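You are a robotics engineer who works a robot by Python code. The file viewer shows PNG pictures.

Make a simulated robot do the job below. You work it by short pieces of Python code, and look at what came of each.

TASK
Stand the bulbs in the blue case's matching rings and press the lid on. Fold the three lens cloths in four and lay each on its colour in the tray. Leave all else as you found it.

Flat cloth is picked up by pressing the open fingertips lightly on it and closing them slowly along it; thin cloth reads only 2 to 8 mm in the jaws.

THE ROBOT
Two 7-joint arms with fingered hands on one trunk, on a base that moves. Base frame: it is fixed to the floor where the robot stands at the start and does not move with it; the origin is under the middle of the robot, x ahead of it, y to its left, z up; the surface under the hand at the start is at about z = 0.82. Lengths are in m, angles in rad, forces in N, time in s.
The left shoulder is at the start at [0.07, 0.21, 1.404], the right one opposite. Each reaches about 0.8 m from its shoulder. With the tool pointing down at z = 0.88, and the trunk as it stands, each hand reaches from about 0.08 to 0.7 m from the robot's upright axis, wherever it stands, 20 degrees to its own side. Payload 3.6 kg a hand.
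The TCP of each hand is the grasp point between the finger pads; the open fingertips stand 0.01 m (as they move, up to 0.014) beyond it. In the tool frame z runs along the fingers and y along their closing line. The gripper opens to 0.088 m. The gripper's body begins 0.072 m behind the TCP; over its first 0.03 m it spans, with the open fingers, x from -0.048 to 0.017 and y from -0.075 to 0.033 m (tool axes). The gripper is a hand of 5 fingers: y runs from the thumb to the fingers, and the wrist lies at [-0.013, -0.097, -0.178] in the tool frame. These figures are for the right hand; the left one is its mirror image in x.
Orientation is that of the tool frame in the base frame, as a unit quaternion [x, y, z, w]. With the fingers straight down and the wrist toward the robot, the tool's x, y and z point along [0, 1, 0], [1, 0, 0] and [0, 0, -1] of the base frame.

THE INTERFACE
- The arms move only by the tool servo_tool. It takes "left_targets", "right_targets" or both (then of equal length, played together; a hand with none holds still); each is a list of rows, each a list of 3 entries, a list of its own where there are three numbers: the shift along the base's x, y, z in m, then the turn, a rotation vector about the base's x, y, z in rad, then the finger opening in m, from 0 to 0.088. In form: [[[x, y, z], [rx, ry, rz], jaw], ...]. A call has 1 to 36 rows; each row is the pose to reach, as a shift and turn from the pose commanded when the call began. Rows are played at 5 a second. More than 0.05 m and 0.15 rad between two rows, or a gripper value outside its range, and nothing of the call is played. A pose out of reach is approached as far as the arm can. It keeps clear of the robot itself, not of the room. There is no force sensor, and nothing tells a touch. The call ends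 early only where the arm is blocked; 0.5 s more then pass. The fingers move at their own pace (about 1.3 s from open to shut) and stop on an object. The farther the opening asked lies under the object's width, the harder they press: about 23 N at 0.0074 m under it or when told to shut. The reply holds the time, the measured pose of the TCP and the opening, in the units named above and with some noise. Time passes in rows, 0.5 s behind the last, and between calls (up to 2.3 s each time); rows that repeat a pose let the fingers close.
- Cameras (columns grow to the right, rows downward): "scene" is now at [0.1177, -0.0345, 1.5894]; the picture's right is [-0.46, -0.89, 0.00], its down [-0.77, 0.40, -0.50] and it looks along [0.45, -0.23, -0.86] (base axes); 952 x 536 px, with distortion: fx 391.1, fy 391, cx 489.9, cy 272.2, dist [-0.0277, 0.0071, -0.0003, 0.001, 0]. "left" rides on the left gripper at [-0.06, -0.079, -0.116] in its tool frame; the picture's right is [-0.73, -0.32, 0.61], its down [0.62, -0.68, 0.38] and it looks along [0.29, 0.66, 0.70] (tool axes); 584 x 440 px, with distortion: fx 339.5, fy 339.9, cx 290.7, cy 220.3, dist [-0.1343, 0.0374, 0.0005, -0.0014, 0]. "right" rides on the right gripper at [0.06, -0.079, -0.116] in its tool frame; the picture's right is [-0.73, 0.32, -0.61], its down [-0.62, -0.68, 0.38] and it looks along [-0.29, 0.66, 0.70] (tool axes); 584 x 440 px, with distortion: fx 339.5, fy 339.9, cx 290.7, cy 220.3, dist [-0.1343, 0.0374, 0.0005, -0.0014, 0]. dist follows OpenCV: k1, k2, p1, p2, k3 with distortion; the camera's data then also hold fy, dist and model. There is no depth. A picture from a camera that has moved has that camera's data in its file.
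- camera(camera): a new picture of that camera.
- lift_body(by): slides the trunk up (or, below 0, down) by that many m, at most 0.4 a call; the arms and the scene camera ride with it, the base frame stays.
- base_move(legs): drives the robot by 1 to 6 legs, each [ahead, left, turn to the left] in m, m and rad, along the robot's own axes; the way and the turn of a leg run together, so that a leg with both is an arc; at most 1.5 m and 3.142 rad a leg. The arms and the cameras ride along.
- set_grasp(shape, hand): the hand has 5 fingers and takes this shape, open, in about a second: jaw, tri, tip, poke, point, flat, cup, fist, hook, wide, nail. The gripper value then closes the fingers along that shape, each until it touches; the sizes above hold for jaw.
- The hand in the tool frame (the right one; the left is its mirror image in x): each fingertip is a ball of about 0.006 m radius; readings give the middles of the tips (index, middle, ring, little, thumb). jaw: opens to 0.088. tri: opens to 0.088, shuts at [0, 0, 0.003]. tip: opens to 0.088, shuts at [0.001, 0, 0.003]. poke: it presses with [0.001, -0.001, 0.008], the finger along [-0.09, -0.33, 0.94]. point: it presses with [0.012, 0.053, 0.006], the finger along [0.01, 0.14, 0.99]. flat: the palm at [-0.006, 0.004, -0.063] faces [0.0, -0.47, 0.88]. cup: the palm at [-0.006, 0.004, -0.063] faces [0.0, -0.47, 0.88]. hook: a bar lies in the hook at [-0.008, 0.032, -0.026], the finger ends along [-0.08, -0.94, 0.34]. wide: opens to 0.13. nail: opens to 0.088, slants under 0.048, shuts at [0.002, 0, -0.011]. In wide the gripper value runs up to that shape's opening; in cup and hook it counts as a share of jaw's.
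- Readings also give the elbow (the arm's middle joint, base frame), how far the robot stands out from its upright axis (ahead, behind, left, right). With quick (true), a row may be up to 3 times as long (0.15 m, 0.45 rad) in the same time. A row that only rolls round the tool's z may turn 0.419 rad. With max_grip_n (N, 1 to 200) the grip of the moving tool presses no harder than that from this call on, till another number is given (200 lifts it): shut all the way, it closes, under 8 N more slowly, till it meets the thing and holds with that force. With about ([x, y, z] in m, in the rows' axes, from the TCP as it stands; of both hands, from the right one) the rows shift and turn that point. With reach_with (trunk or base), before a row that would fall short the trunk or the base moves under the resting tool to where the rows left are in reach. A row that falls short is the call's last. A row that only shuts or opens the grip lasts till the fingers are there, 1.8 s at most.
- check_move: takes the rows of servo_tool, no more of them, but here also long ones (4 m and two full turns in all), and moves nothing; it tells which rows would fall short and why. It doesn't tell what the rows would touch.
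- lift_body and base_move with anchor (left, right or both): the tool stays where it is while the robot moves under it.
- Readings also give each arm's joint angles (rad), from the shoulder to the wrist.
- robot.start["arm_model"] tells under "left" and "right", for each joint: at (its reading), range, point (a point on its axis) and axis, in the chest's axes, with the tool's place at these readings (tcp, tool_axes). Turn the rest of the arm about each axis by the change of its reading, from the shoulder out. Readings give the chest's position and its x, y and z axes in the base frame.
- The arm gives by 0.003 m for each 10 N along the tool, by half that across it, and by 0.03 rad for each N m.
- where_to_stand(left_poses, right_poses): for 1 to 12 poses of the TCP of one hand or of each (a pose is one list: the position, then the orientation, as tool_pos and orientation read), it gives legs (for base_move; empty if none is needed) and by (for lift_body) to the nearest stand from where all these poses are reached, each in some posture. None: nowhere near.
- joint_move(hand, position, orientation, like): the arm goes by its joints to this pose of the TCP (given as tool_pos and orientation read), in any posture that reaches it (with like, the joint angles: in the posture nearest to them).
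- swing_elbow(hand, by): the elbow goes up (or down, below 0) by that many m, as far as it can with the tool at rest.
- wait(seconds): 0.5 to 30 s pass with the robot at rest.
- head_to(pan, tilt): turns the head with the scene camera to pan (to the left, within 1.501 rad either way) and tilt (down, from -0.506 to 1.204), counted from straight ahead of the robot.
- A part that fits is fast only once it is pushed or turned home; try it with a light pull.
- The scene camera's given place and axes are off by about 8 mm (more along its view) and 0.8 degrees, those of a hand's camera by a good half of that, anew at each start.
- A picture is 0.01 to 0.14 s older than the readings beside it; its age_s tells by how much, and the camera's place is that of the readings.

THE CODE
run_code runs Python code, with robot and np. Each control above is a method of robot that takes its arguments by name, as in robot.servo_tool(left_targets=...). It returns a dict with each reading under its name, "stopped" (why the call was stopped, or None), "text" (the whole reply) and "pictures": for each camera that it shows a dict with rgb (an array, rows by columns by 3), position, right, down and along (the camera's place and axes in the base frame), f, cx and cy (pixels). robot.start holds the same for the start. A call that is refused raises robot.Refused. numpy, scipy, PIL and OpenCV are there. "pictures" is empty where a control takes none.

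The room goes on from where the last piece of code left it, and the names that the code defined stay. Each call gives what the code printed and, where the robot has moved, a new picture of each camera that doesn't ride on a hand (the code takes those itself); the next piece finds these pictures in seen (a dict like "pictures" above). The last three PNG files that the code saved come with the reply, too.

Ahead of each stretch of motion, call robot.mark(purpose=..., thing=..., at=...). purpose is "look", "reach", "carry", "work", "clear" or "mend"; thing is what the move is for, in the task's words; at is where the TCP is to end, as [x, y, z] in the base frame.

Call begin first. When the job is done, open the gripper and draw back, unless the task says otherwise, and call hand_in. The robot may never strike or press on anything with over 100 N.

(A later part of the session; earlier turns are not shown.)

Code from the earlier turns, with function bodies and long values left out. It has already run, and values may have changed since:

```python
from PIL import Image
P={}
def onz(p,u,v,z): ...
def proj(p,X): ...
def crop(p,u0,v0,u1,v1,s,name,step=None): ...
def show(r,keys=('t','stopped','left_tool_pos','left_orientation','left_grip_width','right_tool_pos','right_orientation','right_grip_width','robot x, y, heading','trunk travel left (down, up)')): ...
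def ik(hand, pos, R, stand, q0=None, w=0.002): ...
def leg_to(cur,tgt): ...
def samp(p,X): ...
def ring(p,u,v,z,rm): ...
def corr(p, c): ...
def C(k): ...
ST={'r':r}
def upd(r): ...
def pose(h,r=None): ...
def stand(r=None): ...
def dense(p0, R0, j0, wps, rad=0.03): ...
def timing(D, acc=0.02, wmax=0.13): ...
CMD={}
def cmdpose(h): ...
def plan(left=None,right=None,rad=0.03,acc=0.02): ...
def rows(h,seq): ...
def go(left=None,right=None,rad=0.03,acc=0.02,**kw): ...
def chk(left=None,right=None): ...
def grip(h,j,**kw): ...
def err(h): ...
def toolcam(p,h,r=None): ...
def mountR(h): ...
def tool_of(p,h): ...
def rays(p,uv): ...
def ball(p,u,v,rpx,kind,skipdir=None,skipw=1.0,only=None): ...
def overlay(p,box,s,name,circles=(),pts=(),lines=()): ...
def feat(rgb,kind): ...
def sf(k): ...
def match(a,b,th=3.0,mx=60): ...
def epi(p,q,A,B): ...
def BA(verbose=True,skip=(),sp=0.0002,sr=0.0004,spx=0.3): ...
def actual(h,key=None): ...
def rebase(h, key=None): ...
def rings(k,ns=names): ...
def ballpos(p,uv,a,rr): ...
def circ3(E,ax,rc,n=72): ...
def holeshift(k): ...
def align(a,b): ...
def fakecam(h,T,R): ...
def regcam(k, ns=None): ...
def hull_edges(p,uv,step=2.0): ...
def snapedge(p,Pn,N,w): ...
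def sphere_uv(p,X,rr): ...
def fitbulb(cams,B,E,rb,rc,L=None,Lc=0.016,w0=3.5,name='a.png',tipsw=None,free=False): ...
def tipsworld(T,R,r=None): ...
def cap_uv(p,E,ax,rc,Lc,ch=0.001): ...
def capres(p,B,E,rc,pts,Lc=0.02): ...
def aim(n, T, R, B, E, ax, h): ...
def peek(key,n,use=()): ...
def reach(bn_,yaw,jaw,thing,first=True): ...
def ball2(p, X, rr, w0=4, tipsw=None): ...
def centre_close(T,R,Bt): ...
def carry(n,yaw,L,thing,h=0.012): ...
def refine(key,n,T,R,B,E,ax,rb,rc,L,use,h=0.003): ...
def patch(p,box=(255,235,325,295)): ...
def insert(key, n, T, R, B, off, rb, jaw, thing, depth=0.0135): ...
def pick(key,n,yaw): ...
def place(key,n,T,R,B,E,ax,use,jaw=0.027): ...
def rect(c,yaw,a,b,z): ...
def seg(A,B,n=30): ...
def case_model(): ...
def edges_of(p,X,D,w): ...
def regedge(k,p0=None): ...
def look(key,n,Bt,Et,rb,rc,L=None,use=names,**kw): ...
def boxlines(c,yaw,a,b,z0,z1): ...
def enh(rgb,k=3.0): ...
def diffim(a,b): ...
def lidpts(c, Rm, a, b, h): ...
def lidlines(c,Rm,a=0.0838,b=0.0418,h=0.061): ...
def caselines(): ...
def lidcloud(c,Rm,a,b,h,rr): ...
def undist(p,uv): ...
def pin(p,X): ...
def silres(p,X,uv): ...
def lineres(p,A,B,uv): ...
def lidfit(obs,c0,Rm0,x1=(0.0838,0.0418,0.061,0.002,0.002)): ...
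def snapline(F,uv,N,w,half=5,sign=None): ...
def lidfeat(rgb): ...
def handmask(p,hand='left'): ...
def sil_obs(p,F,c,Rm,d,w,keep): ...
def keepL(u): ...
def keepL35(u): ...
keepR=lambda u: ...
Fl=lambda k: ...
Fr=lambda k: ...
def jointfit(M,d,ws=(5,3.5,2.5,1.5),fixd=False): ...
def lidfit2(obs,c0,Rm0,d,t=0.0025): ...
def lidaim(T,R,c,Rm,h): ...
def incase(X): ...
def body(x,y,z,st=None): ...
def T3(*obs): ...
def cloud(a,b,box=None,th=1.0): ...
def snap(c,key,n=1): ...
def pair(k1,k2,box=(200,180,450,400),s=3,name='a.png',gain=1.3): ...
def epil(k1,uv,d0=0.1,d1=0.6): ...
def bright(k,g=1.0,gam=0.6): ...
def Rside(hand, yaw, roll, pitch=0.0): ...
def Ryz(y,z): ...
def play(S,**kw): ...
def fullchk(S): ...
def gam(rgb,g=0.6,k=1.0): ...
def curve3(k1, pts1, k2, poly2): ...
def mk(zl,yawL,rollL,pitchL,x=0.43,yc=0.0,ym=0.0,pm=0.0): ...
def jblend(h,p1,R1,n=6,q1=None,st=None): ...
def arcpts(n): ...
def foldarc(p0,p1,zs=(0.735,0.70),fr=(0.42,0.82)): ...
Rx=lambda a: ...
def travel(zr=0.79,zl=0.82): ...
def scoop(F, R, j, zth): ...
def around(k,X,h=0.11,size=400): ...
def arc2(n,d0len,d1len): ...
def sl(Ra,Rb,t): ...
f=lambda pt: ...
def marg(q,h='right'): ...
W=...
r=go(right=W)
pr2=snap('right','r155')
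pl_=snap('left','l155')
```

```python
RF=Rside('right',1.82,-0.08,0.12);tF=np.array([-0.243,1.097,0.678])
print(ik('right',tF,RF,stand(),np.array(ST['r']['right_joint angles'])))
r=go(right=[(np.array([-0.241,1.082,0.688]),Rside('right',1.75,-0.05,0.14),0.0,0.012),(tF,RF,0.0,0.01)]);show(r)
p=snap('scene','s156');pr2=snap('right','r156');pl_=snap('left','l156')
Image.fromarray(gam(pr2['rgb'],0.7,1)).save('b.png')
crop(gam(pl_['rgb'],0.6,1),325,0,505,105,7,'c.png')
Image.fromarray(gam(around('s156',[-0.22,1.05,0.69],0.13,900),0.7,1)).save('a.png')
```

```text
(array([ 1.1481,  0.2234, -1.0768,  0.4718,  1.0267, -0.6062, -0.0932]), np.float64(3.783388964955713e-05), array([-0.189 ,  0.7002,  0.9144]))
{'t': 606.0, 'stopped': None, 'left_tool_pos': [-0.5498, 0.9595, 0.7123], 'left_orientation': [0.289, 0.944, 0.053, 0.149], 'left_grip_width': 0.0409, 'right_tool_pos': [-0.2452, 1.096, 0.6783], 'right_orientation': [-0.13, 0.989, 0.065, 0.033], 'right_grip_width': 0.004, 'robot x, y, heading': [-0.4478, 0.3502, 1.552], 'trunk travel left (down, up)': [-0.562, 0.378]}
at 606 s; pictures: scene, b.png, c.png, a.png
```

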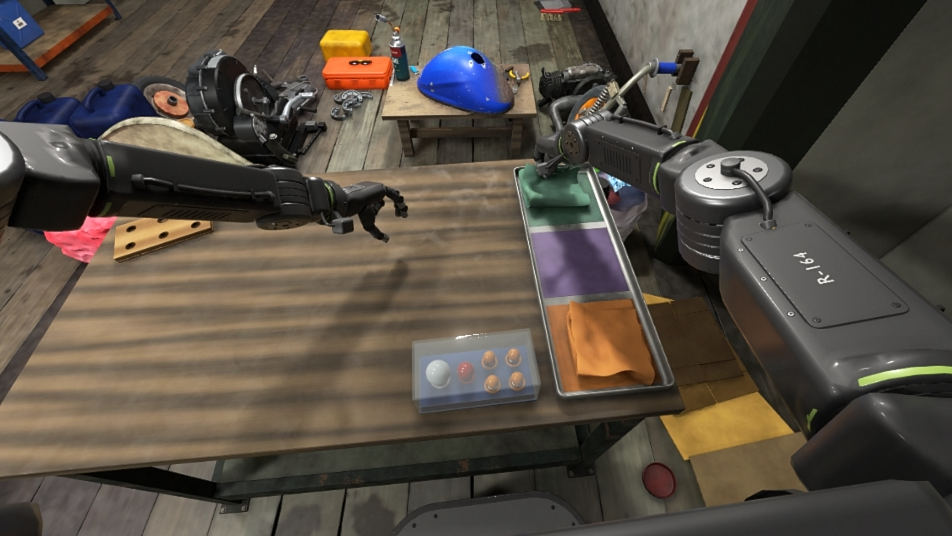

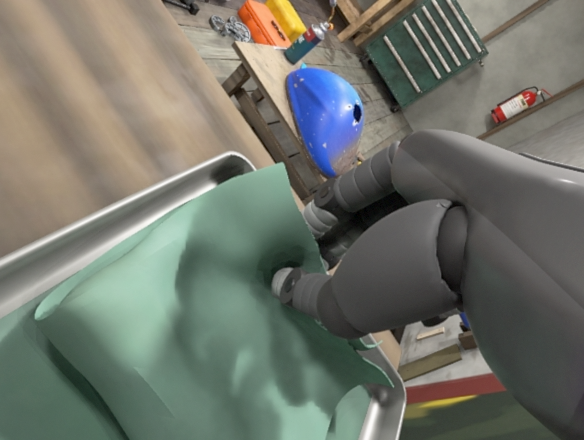

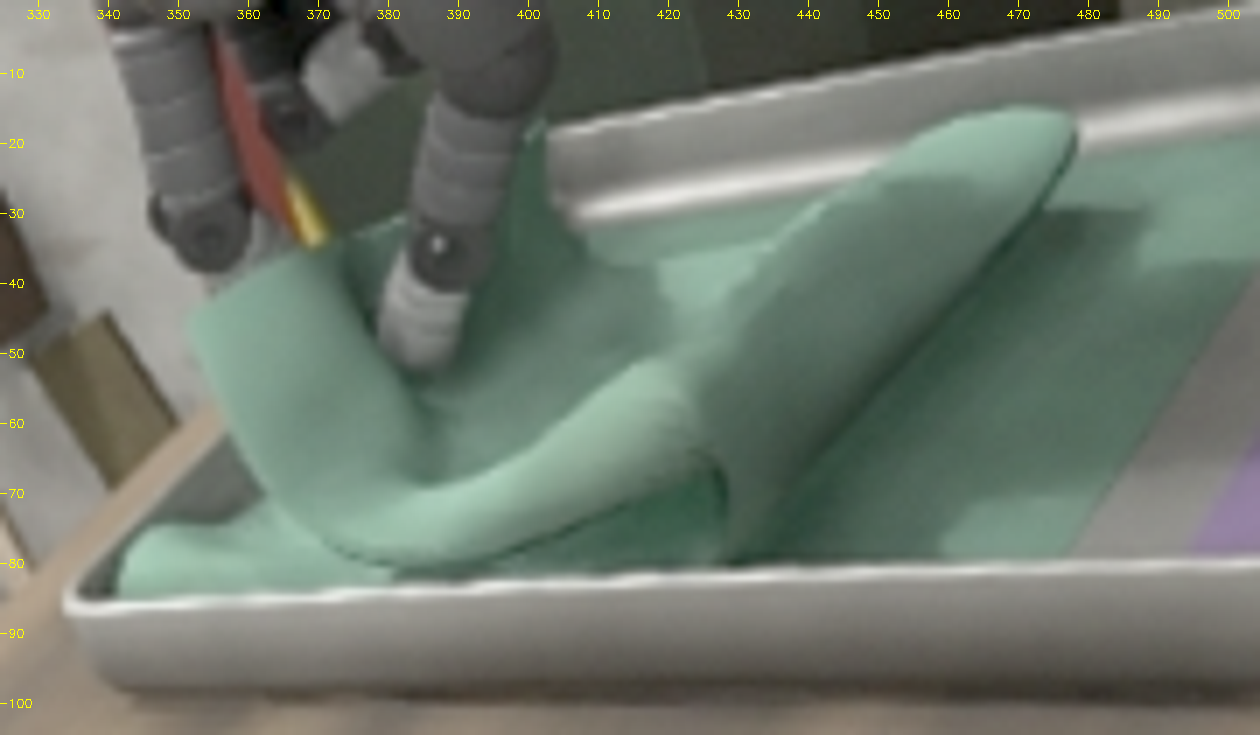

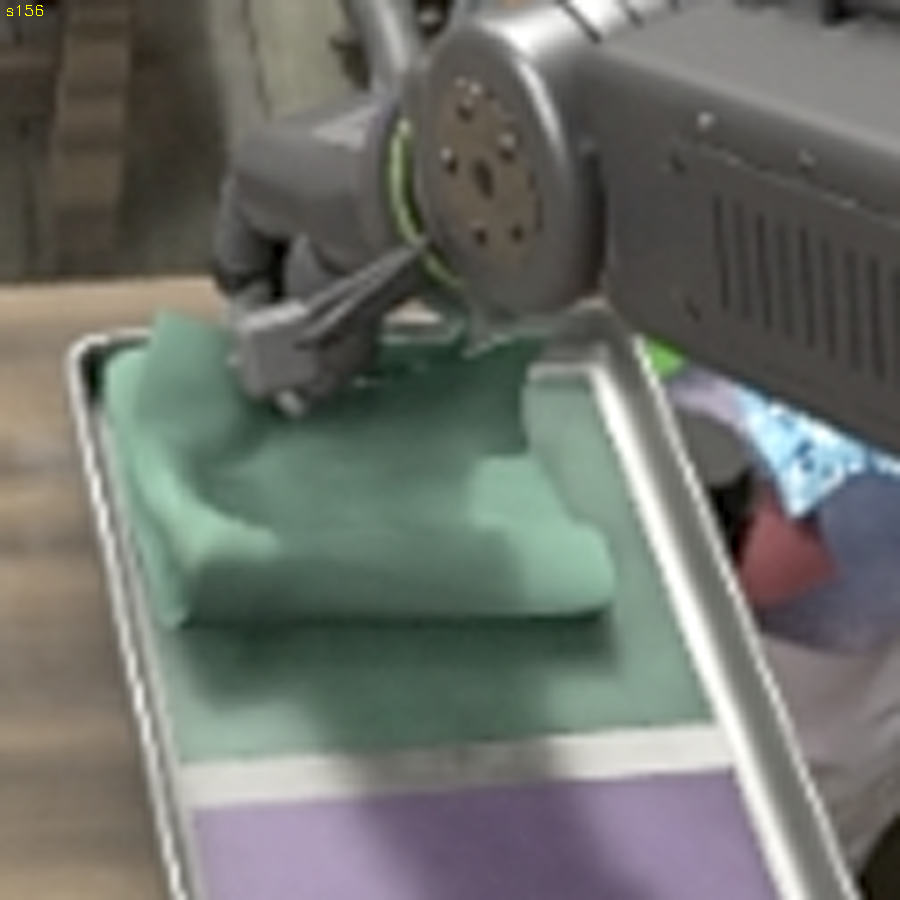

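```python
RF2=Rside('right',1.75,-0.05,0.2)
p0=cmdpose('right')[0]
robot.mark(purpose='clear',thing='green lens cloth',at=[-0.24,0.95,0.79])
S={'right':[(p0+[0.002,-0.007,-0.002],RF,0.0),(p0+[0.003,-0.011,-0.003],RF2,0.0),(p0+[0.003,-0.011,-0.003],RF2,0.015),(p0+[0.003,-0.008,-0.001],RF2,0.03),(p0+[0.002,0.002,0.007],RF2,0.036),(p0+[0.001,0.012,0.018],RF2,0.04),(p0+[0.001,0.016,0.034],RF2,0.04)]}
q=np.array(ST['r']['right_joint angles'])
for s in S['right']: print(round(ik('right',s[0],s[1],stand(),q)[1],4),end=' ')
r=play(S)
p0=cmdpose('right')[0]
r=go(right=[(p0+[0,-0.015,0.035],RF2,0.04,0.025),(np.array([-0.20,0.96,0.80]),Rside('right',1.6,0.0,0.2),0.04,0.04)]);show(r)
p=snap('scene','s157');pr2=snap('right','r157');pl_=snap('left','l157')
crop(gam(pr2['rgb'],0.7,1),60,150,320,400,4,'b.png')
crop(gam(pl_['rgb'],0.6,1),325,0,505,105,7,'c.png')
Image.fromarray(gam(around('s157',[-0.22,1.05,0.69],0.13,900),0.7,1)).save('a.png')
```

```text
0.0 0.0 0.0 0.0 0.0 0.0 0.0 {'t': 611.0, 'stopped': None, 'left_tool_pos': [-0.5494, 0.9593, 0.7126], 'left_orientation': [0.289, 0.944, 0.053, 0.148], 'left_grip_width': 0.0409, 'right_tool_pos': [-0.2008, 0.9573, 0.799], 'right_orientation': [-0.019, 0.995, 0.103, -0.001], 'right_grip_width': 0.0396, 'robot x, y, heading': [-0.4478, 0.3502, 1.552], 'trunk travel left (down, up)': [-0.562, 0.378]}
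at 611 s; pictures: scene, b.png, c.png, a.png
```

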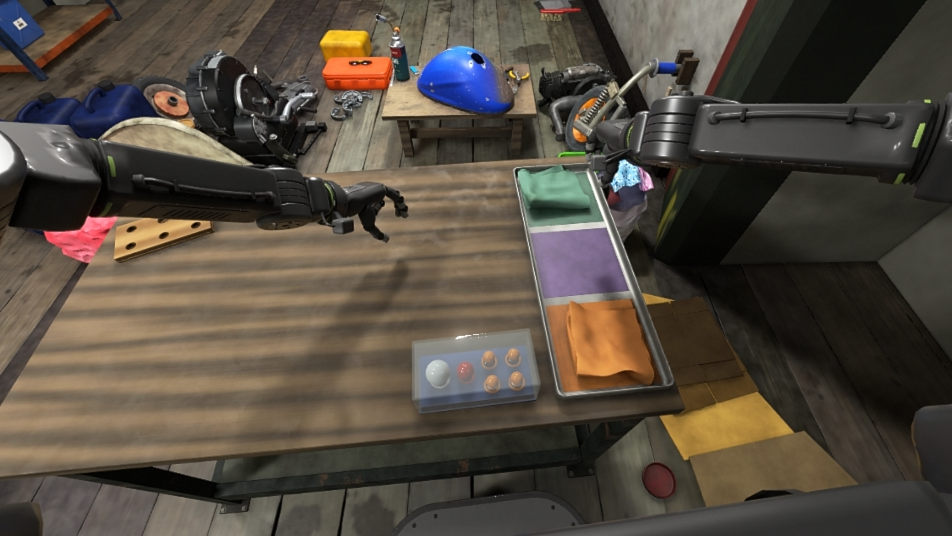

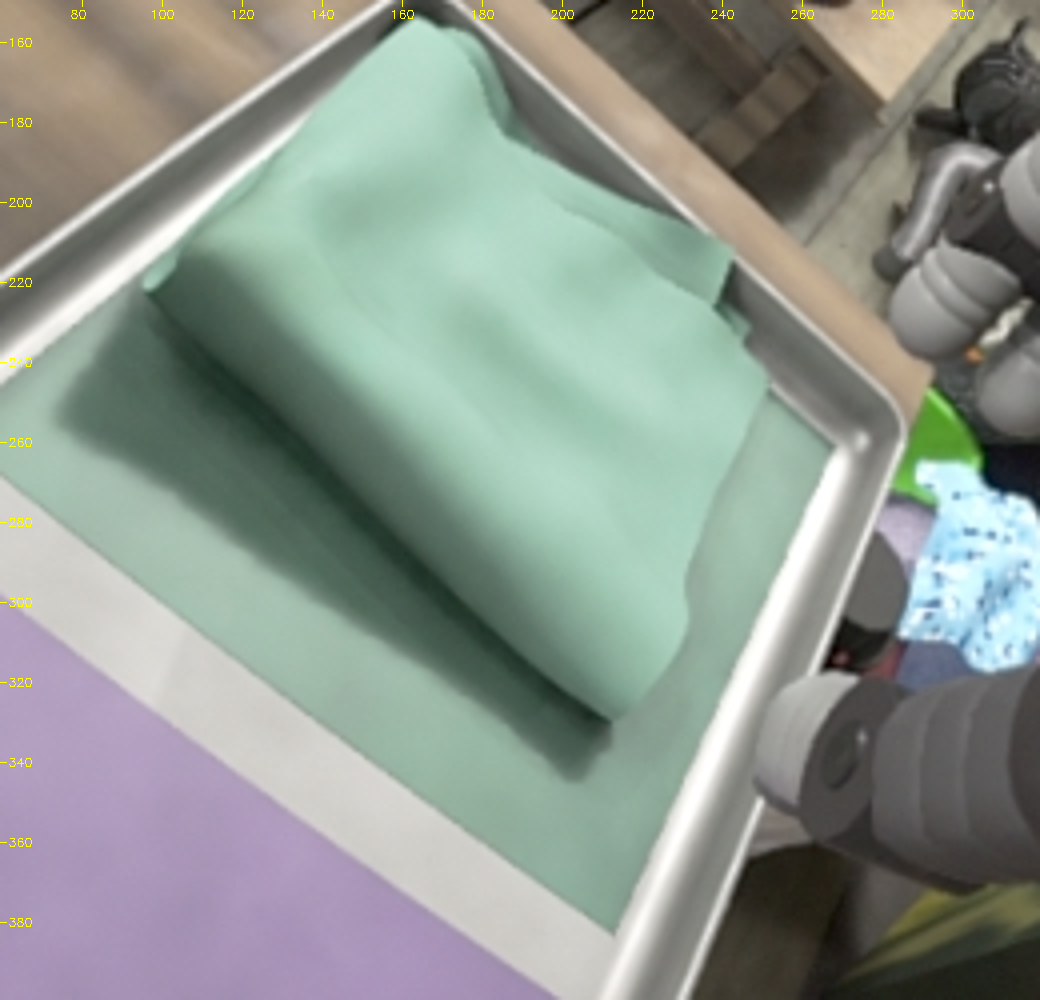

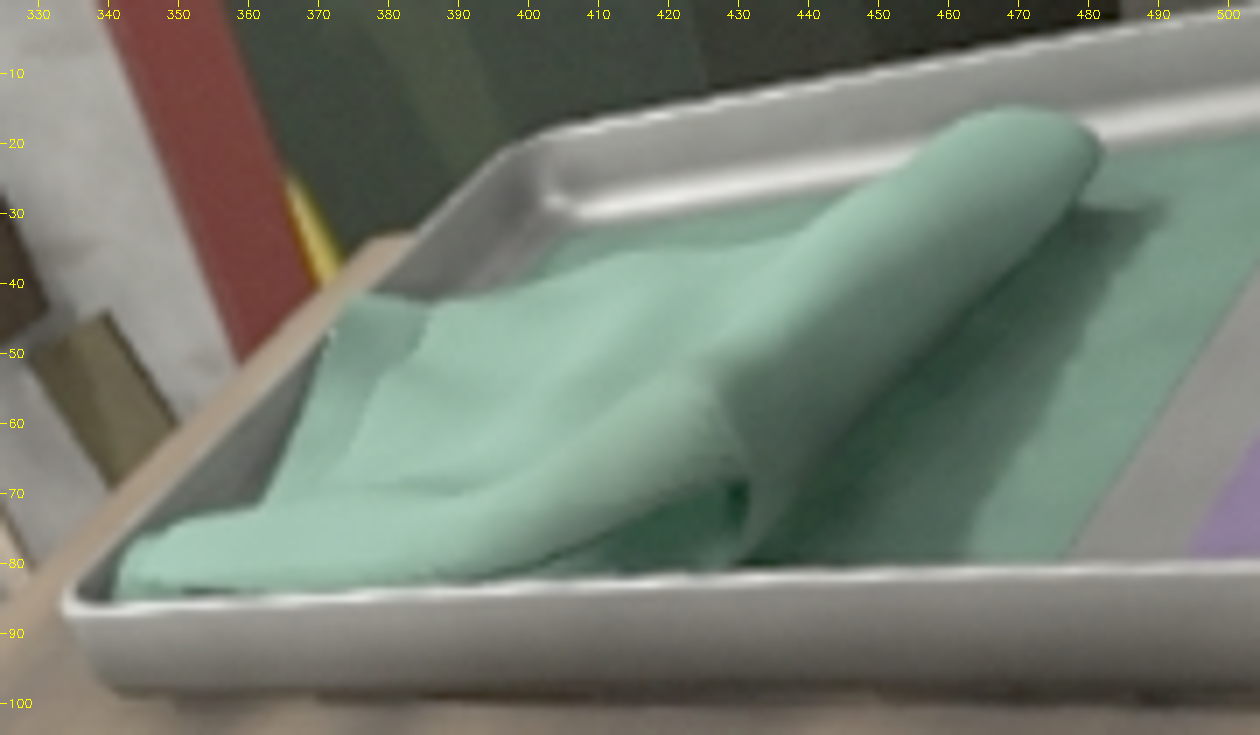

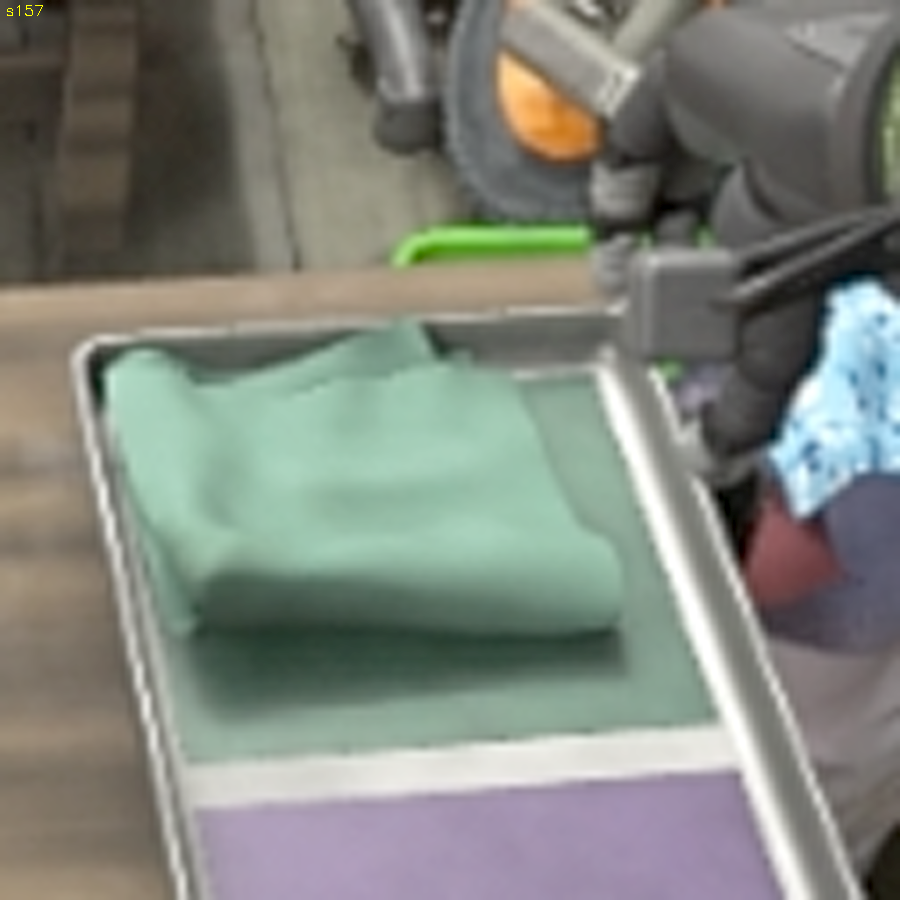

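```python
for n,uv,z in [('top',(252,245),0.657),('2nd',(243,214),0.666),('3rd',(247,233),0.655),('tube',(165,155),0.67),('nearL',(96,221),0.665),('nearR',(212,329),0.665)]: print(n,np.round(onz(C('r157'),*uv,z),3))
crop(gam(P['s157']['rgb'],0.8,1),540,290,680,405,8,'a.png')
ks=[k for k in P if k[0] in 'rl']
# stored hand-camera pictures that show the orange packet from nearby
X=np.array([-0.2,0.74,0.66]);out=[]
for k in ks:
    p=P[k]
    if 'r' not in p or p['r'].get('t',0)<150: continue
    d=X-np.array(p['position']);
    if d@np.array(p['along'])<0.05: continue
    u,v=proj(p,X[None])[0]
    if 20<u<564 and 20<v<420 and np.linalg.norm(d)<0.4: out.append((k,p['r']['t'],round(np.linalg.norm(d),2),np.round(p['position'],2).tolist(),int(u),int(v)))
for o in out: print(o)
```

```text
top [-0.172  1.113  0.657]
2nd [-0.2    1.13   0.666]
3rd [-0.183  1.124  0.655]
tube [-0.295  1.114  0.67 ]
nearL [-0.292  1.014  0.665]
nearR [-0.174  1.001  0.665]
('r38', 152.3, np.float64(0.36), [-0.33, 0.42, 0.75], 343, 321)
('r39', 154.6, np.float64(0.36), [-0.33, 0.42, 0.75], 343, 321)
('r40', 155.7, np.float64(0.36), [-0.33, 0.42, 0.75], 343, 321)
('r41', 157.1, np.float64(0.36), [-0.33, 0.42, 0.75], 343, 321)
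('r42', 158.7, np.float64(0.36), [-0.34, 0.42, 0.75], 343, 323)
('r43', 160.2, np.float64(0.36), [-0.34, 0.42, 0.75], 344, 321)
('r77', 304.5, np.float64(0.19), [-0.23, 0.64, 0.82], 168, 399)
('r78', 307.8, np.float64(0.21), [-0.21, 0.53, 0.7], 294, 353)
('r79', 312.0, np.float64(0.2), [-0.18, 0.55, 0.71], 306, 390)
('r80', 314.2, np.float64(0.32), [-0.17, 0.5, 0.86], 255, 325)
at 611 s; pictures: a.png
```

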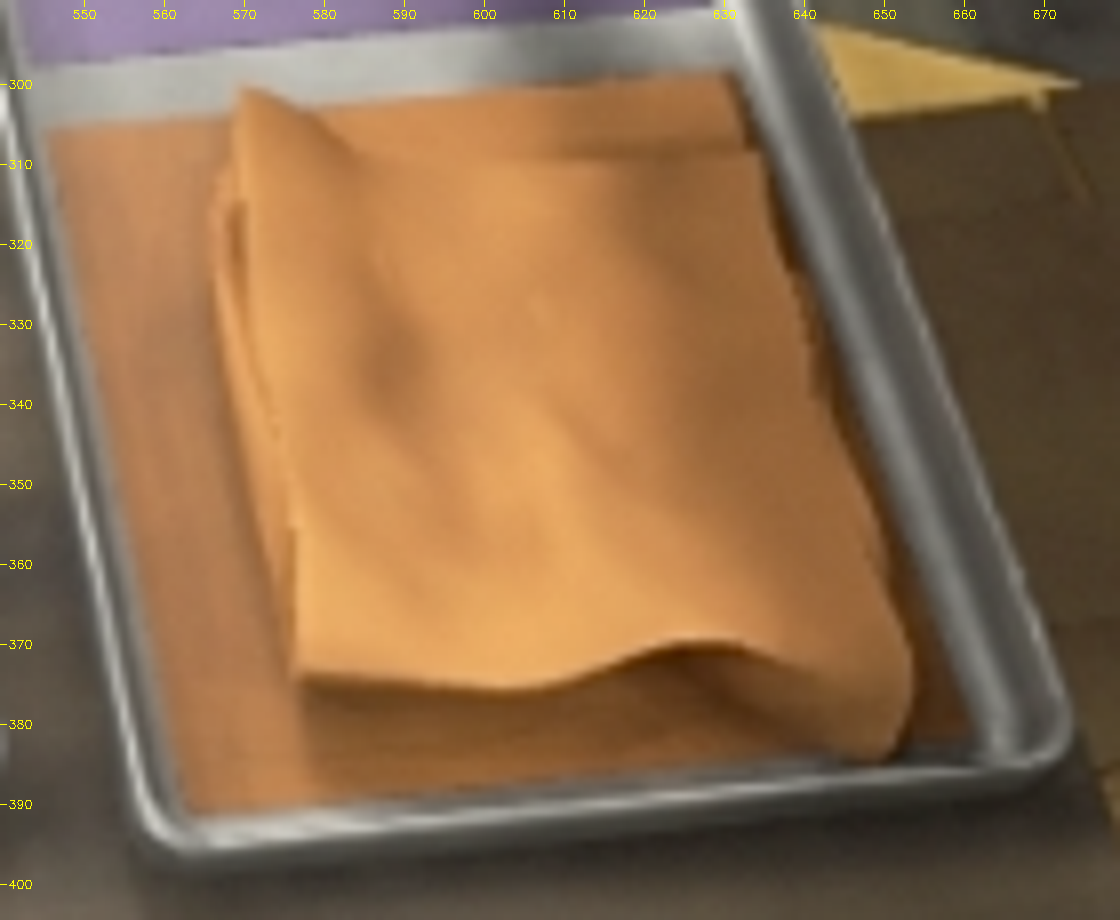

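```python
for k in P:
    t=P[k].get('r',{}).get('t',0)
    if 285<t<330: print(k,t,np.round(P[k]['r']['right_tool_pos'],3),np.round(P[k]['r']['left_tool_pos'],3))
Image.fromarray(np.vstack([np.hstack([gam(P[k]['rgb'],0.8,1) for k in g]) for g in (['r77','r78'],['r79','r80'])])).save('a.png')
```

```text
r73 287.3 [-0.737  0.818  0.655] [-0.949  0.821  0.759]
r74 293.1 [-0.736  0.819  0.655] [-0.949  0.821  0.759]
l74 293.1 [-0.736  0.819  0.655] [-0.949  0.821  0.759]
s74 293.1 [-0.736  0.819  0.655] [-0.949  0.821  0.759]
r75 295.7 [-0.737  0.818  0.711] [-0.949  0.821  0.758]
l75 295.7 [-0.737  0.818  0.711] [-0.949  0.821  0.758]
s75 295.7 [-0.737  0.818  0.711] [-0.949  0.821  0.758]
r76 297.9 [-0.737  0.818  0.785] [-0.949  0.821  0.758]
l76 297.9 [-0.737  0.818  0.785] [-0.949  0.821  0.758]
s76 297.9 [-0.737  0.818  0.785] [-0.949  0.821  0.758]
r77 304.5 [-0.232  0.767  0.734] [-0.948  0.822  0.759]
s77 304.5 [-0.232  0.767  0.734] [-0.948  0.822  0.759]
l77 304.5 [-0.232  0.767  0.734] [-0.948  0.822  0.759]
r78 307.8 [-0.233  0.683  0.674] [-0.948  0.822  0.759]
s78 307.8 [-0.233  0.683  0.674] [-0.948  0.822  0.759]
r79 312.0 [-0.239  0.679  0.672] [-0.948  0.822  0.759]
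r80 314.2 [-0.201  0.622  0.779] [-0.948  0.822  0.759]
s80 314.2 [-0.201  0.622  0.779] [-0.948  0.822  0.759]
s81 325.8 [ 0.417 -0.162  0.999] [0.436 0.247 1.03 ]
l81 325.8 [ 0.417 -0.162  0.999] [0.436 0.247 1.03 ]
r81 325.8 [ 0.417 -0.162  0.999] [0.436 0.247 1.03 ]
r82 327.8 [ 0.55  -0.236  0.885] [0.437 0.246 1.029]
at 611 s; pictures: a.png
```

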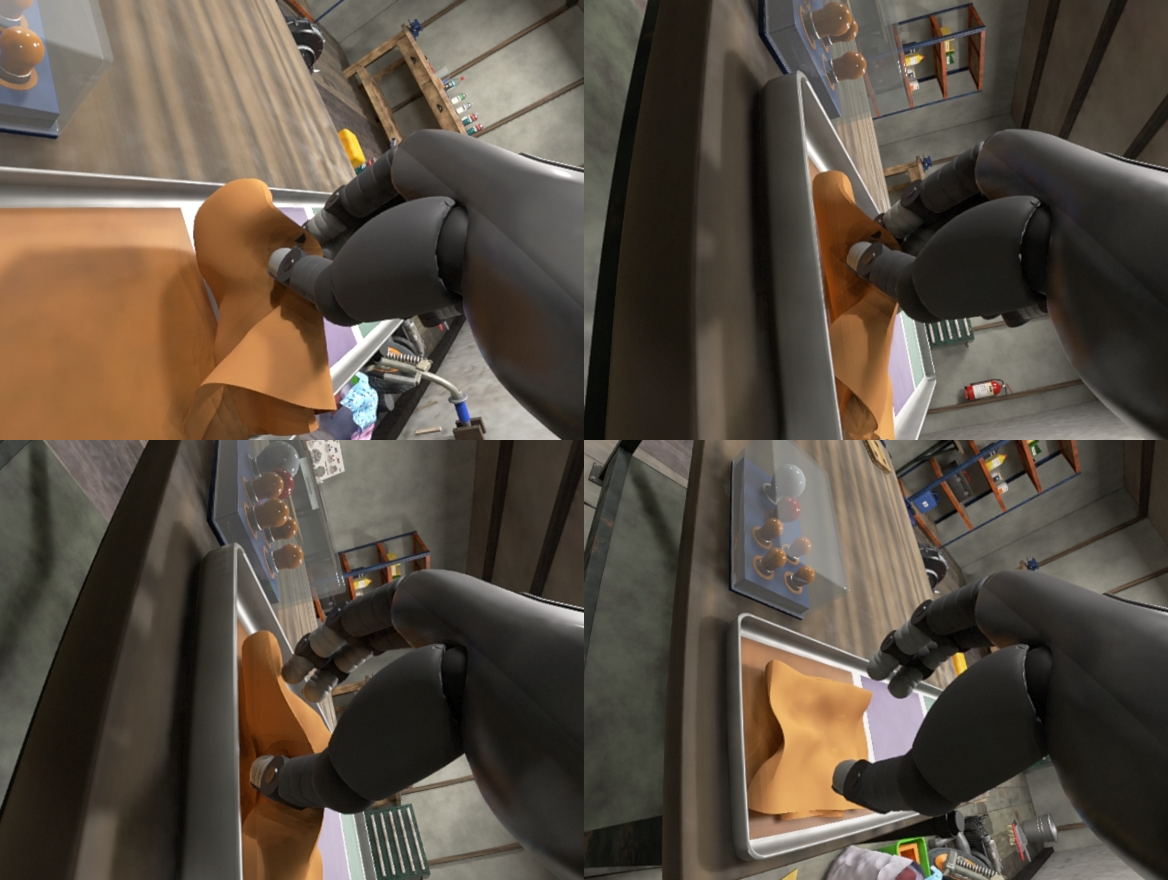

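```python
robot.mark(purpose='reach',thing='purple lens cloth',at=[0.6,0.0,0.9])
r=upd(robot.lift_body(by=1.325-stand()[3]));CMD.clear();show(r)
S=plan(**travel(zr=1.03,zl=1.05));print(len(S['left']))
r=play(S);print(r['stands out'],r['left_elbow'],r['right_elbow'])
c=stand()[:3];m1=(c[0]-0.002,c[1]-0.11,c[2]);m2=(-0.46,0.13,0.5);m3=(0.027,0.135,-0.08)
legs=[leg_to(c,m1),leg_to(m1,m2),leg_to(m2,m3)];print(legs)
r=upd(robot.base_move(legs=legs));CMD.clear();show(r);print(r['stands out'],r['head pan, tilt'])
```

```text
{'t': 615.4, 'stopped': None, 'left_tool_pos': [-0.5489, 0.9586, 1.0109], 'left_orientation': [0.289, 0.944, 0.053, 0.148], 'left_grip_width': 0.0409, 'right_tool_pos': [-0.2009, 0.9589, 1.097], 'right_orientation': [-0.019, 0.995, 0.103, -0.001], 'right_grip_width': 0.0396, 'robot x, y, heading': [-0.4478, 0.3502, 1.552], 'trunk travel left (down, up)': [-0.861, 0.079]}
7
[0.475, 0.267, 0.552, 0.579] [-0.9302, 0.5656, 1.3101] [0.0643, 0.4807, 1.3118]
[[-0.11001815940757745, -6.782749349207655e-05, 0.0], [-0.10427506872158575, -0.05069254734723755, -1.052], [0.484100352394591, -0.09799765264509132, -0.58]]
{'t': 624.4, 'stopped': None, 'left_tool_pos': [0.4464, 0.2471, 1.0509], 'left_orientation': [0.916, 0.389, 0.038, 0.091], 'left_grip_width': 0.0409, 'right_tool_pos': [0.4281, -0.1622, 1.0304], 'right_orientation': [0.696, 0.717, 0.035, 0.033], 'right_grip_width': 0.0396, 'robot x, y, heading': [0.0252, 0.1354, -0.063], 'trunk travel left (down, up)': [-0.859, 0.081]}
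[0.475, 0.267, 0.551, 0.579] [-0.099, 0.948]
at 624 s; pictures: scene
```

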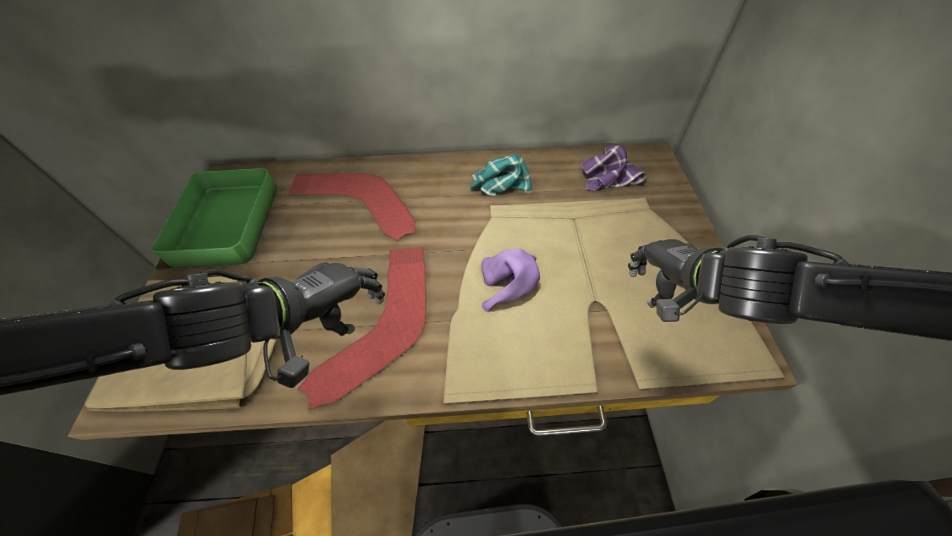

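```python
p=snap('scene','s158');pr2=snap('right','r158');pl_=snap('left','l158')
crop(p,465,235,555,320,11,'a.png')
Image.fromarray(np.hstack([gam(pl_['rgb'],0.8,1),gam(pr2['rgb'],0.8,1)])).save('b.png')
X=np.array([0.62,0.0,0.85]);out=[]
for k in P:
    p_=P[k];d=X-np.array(p_['position'])
    if k[0] not in 'rl' or 'tmp' in k or d@np.array(p_['along'])<0.05: continue
    u,v=proj(p_,X[None])[0]
    if 0<u<584 and 0<v<440 and np.linalg.norm(d)<0.45: out.append((k,p_.get('r',{}).get('t'),round(float(np.linalg.norm(d)),2),np.round(p_['position'],2).tolist(),int(u),int(v)))
for o in out: print(o)
```

```text
('r45', 178.1, 0.41, [0.34, -0.12, 1.12], 162, 141)
('l46', 180.7, 0.31, [0.45, 0.22, 0.99], 265, 77)
('l47', 182.1, 0.29, [0.46, 0.22, 0.95], 236, 46)
('l48', 185.3, 0.29, [0.46, 0.22, 0.95], 236, 45)
('l49', 187.1, 0.31, [0.45, 0.22, 1.0], 273, 86)
('r52', 205.1, 0.41, [0.34, -0.12, 1.12], 164, 142)
('r53', 209.9, 0.38, [0.31, -0.13, 1.03], 206, 431)
('r54', 213.6, 0.44, [0.46, -0.08, 1.25], 487, 385)
('l61', 236.7, 0.41, [0.43, 0.26, 1.11], 256, 341)
('l62', 237.7, 0.38, [0.44, 0.22, 1.11], 230, 341)
('l63', 239.7, 0.38, [0.44, 0.22, 1.11], 228, 341)
('r81', 325.8, 0.4, [0.33, -0.1, 1.11], 142, 94)
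('r84', 335.2, 0.3, [0.42, -0.2, 0.96], 57, 23)
('l87', 344.6, 0.39, [0.32, 0.17, 1.03], 216, 269)
('l88', 346.5, 0.37, [0.32, 0.11, 1.04], 200, 270)
('l89', 348.9, 0.37, [0.32, 0.11, 1.04], 200, 270)
('r91', 359.6, 0.43, [0.4, -0.14, 1.2], 369, 301)
('r92', 359.6, 0.43, [0.4, -0.14, 1.2], 369, 301)
('l99', 391.6, 0.38, [0.33, 0.13, 1.06], 489, 92)
('l100', 391.6, 0.38, [0.33, 0.13, 1.06], 489, 92)
('l101', 399.0, 0.34, [0.38, 0.15, 1.04], 477, 38)
('l102', 401.6, 0.34, [0.39, 0.15, 1.04], 474, 36)
('r158', 624.4, 0.42, [0.34, -0.1, 1.14], 128, 118)
at 624 s; pictures: a.png, b.png
```

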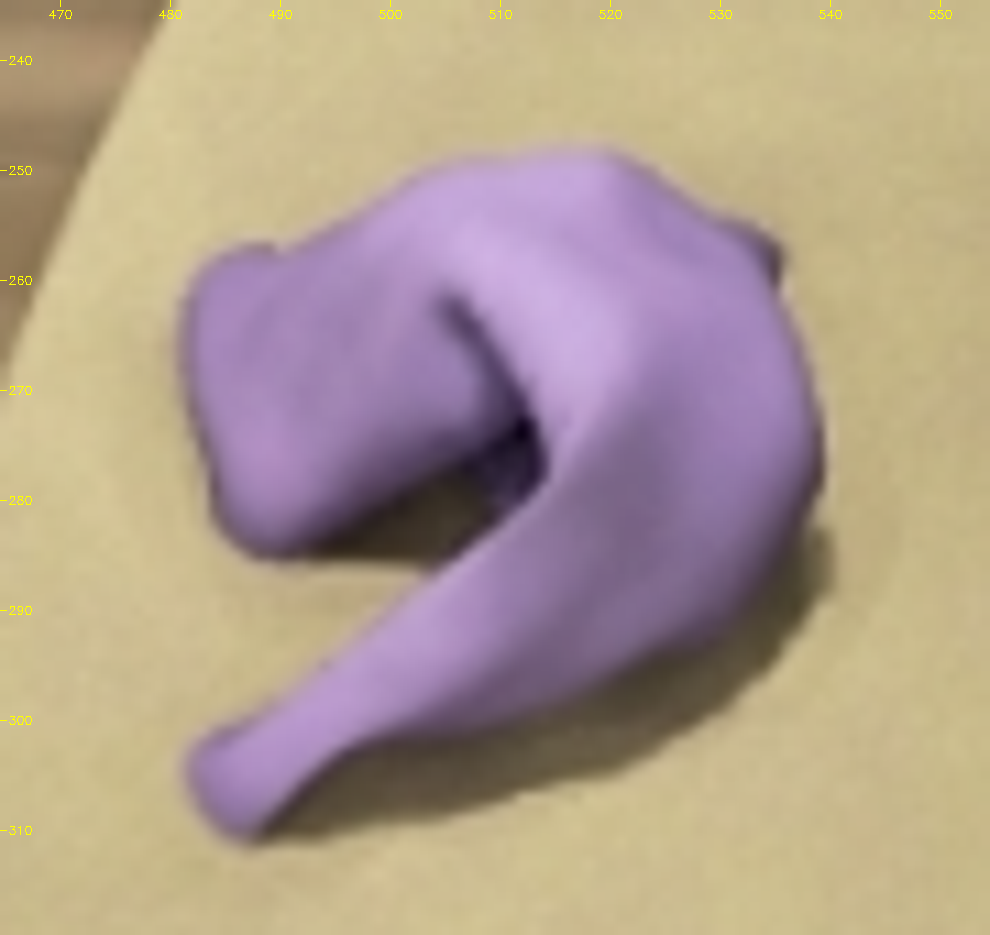

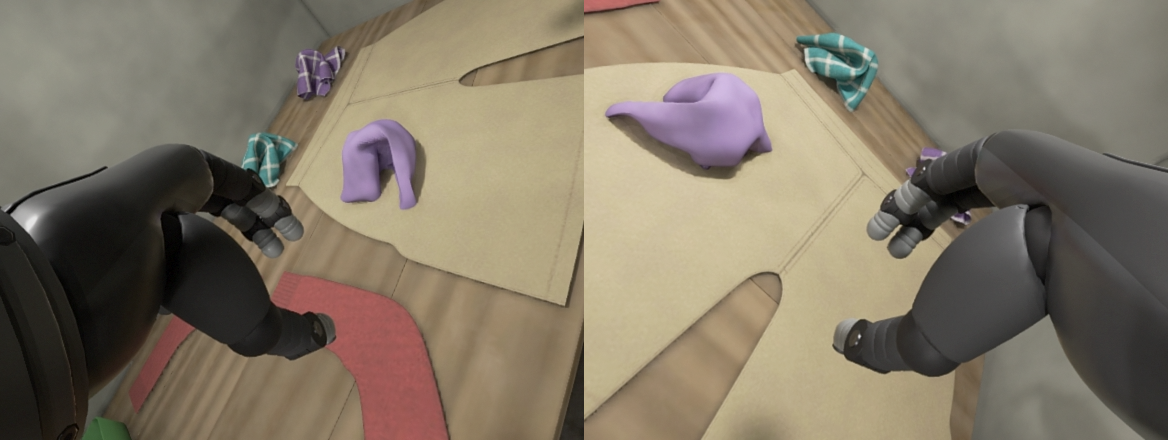

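```python
def tile(ks,X,h,size=500,g=0.8): return np.hstack([gam(around(k,X,h,size),g,1) for k in ks])
X=[0.61,0.0,0.845]
Image.fromarray(np.vstack([tile(['l158','l46','l47'],X,0.1),tile(['r158','r84','l101'],X,0.1)])).save('a.png')
crop(gam(P['l158']['rgb'],0.8,1),330,105,440,220,9,'b.png')
crop(gam(P['r158']['rgb'],0.8,1),10,60,200,180,6,'c.png')
```

```text
at 624 s; pictures: a.png, b.png, c.png
```

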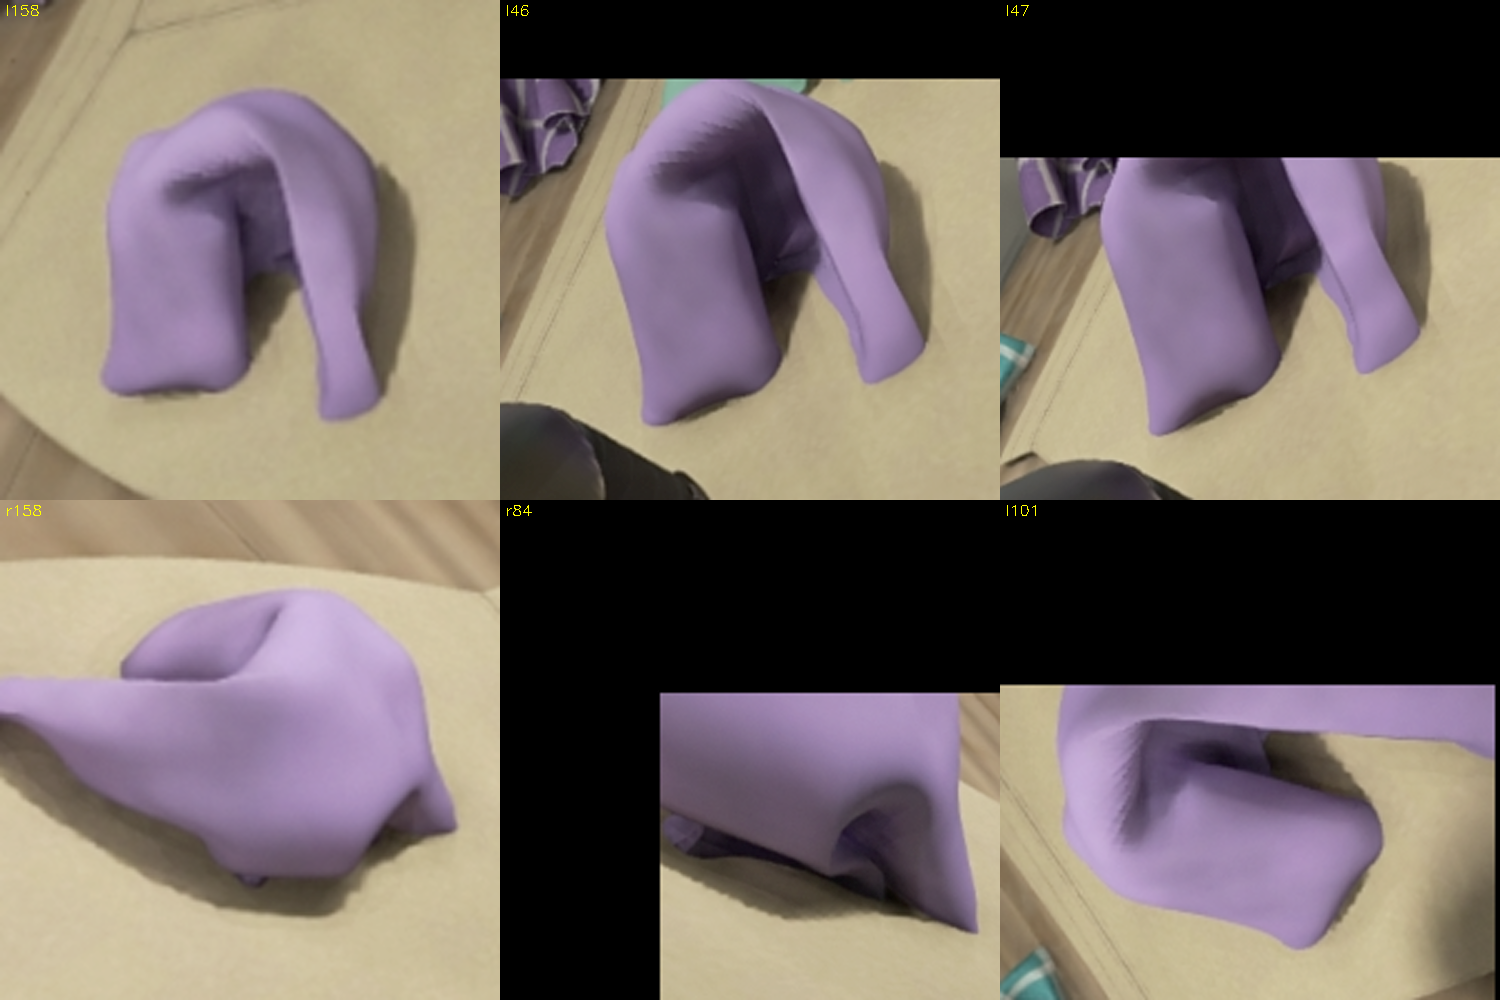

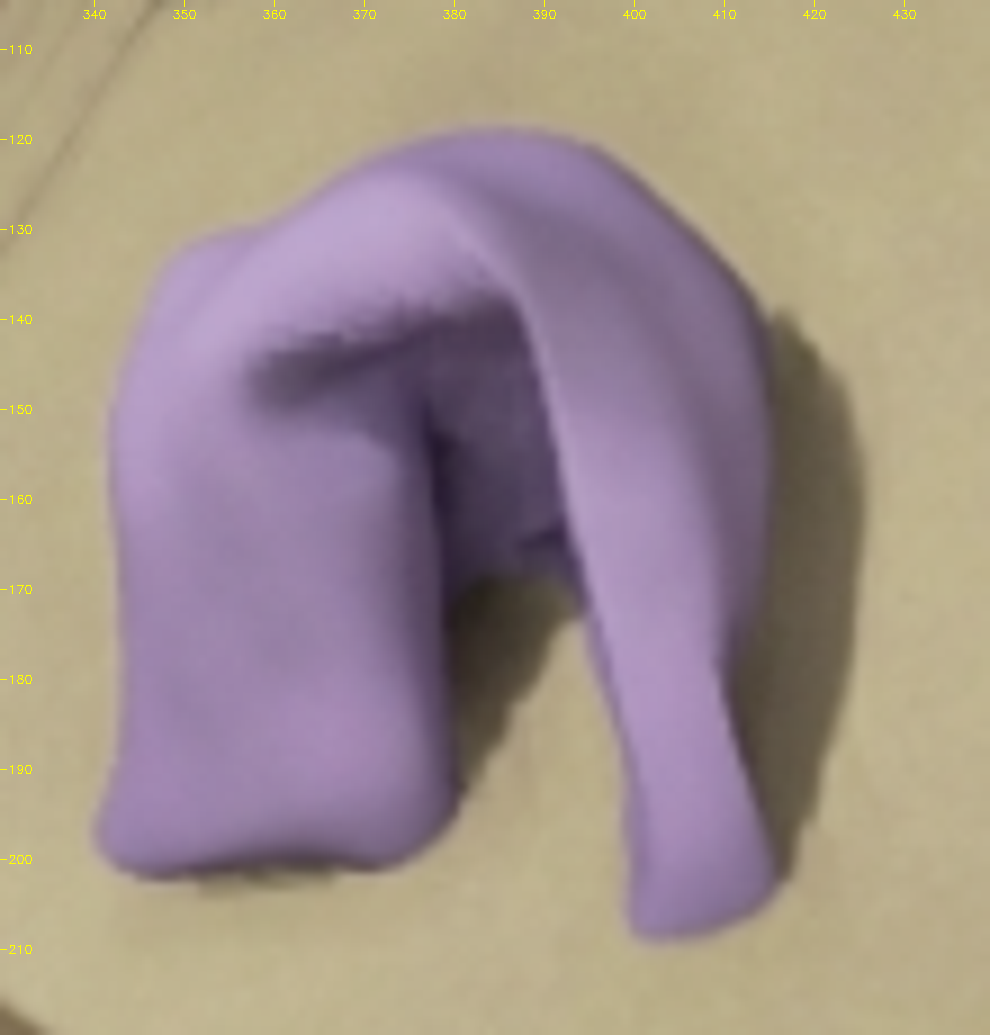

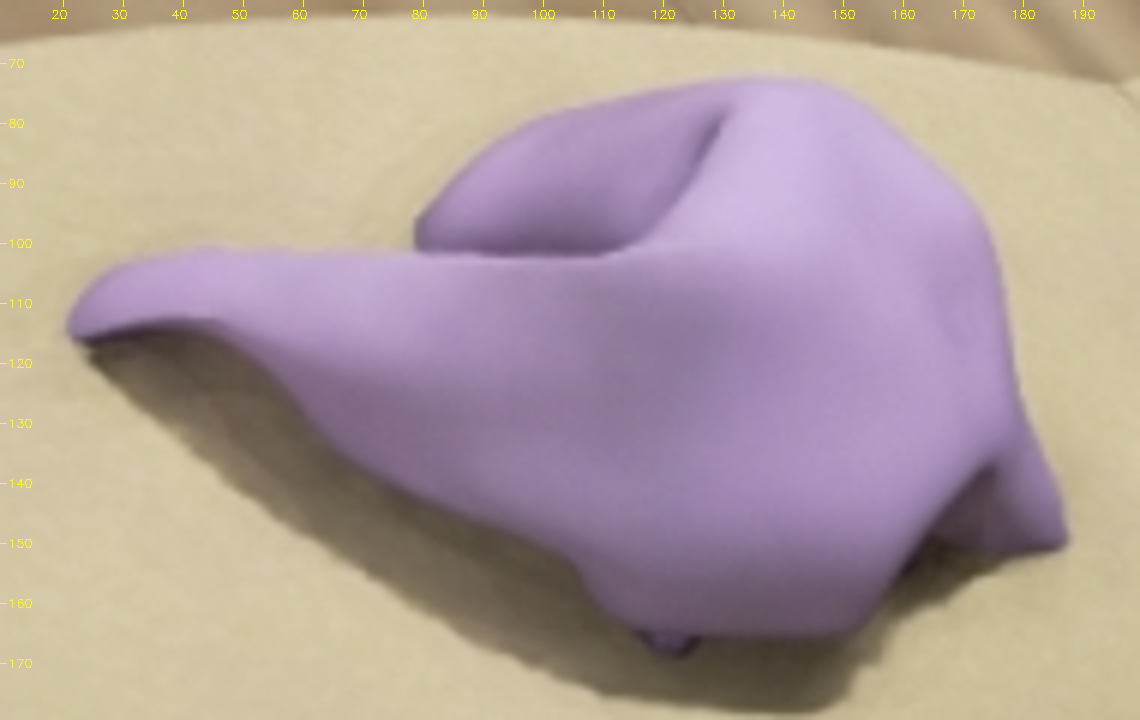

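```python
print([k for k in P if k[0]=='s'][:60])
im=np.vstack([np.hstack([gam(P[k]['rgb'],0.8,1) for k in g]) for g in (['l46','r45'],['r82','r84'])]);Image.fromarray(im).save('a.png')
k=[k for k in P if k[0]=='s' and 170<P[k].get('r',{}).get('t',0)<181];print(k)
crop(P[k[0]],330,140,700,340,3,'b.png')
```

```text
['s0', 's1', 's2', 's3', 's4', 's5', 's6', 's7', 's11', 's35', 's38', 's39', 's44', 's45', 's46', 's49', 's52', 's53', 's54', 's55', 's58', 's59', 's60', 's61', 's62', 's64', 's65', 's66', 's67', 's68', 's69', 's70', 's72', 's74', 's75', 's76', 's77', 's78', 's80', 's81', 's84', 's85', 's86', 's87', 's88', 's90', 's91', 's92', 's93', 's94', 's97', 's98', 's99', 's100', 's101', 's103', 's104', 's105', 's106', 's107']
['s45', 's46']
at 624 s; pictures: a.png, b.png
```

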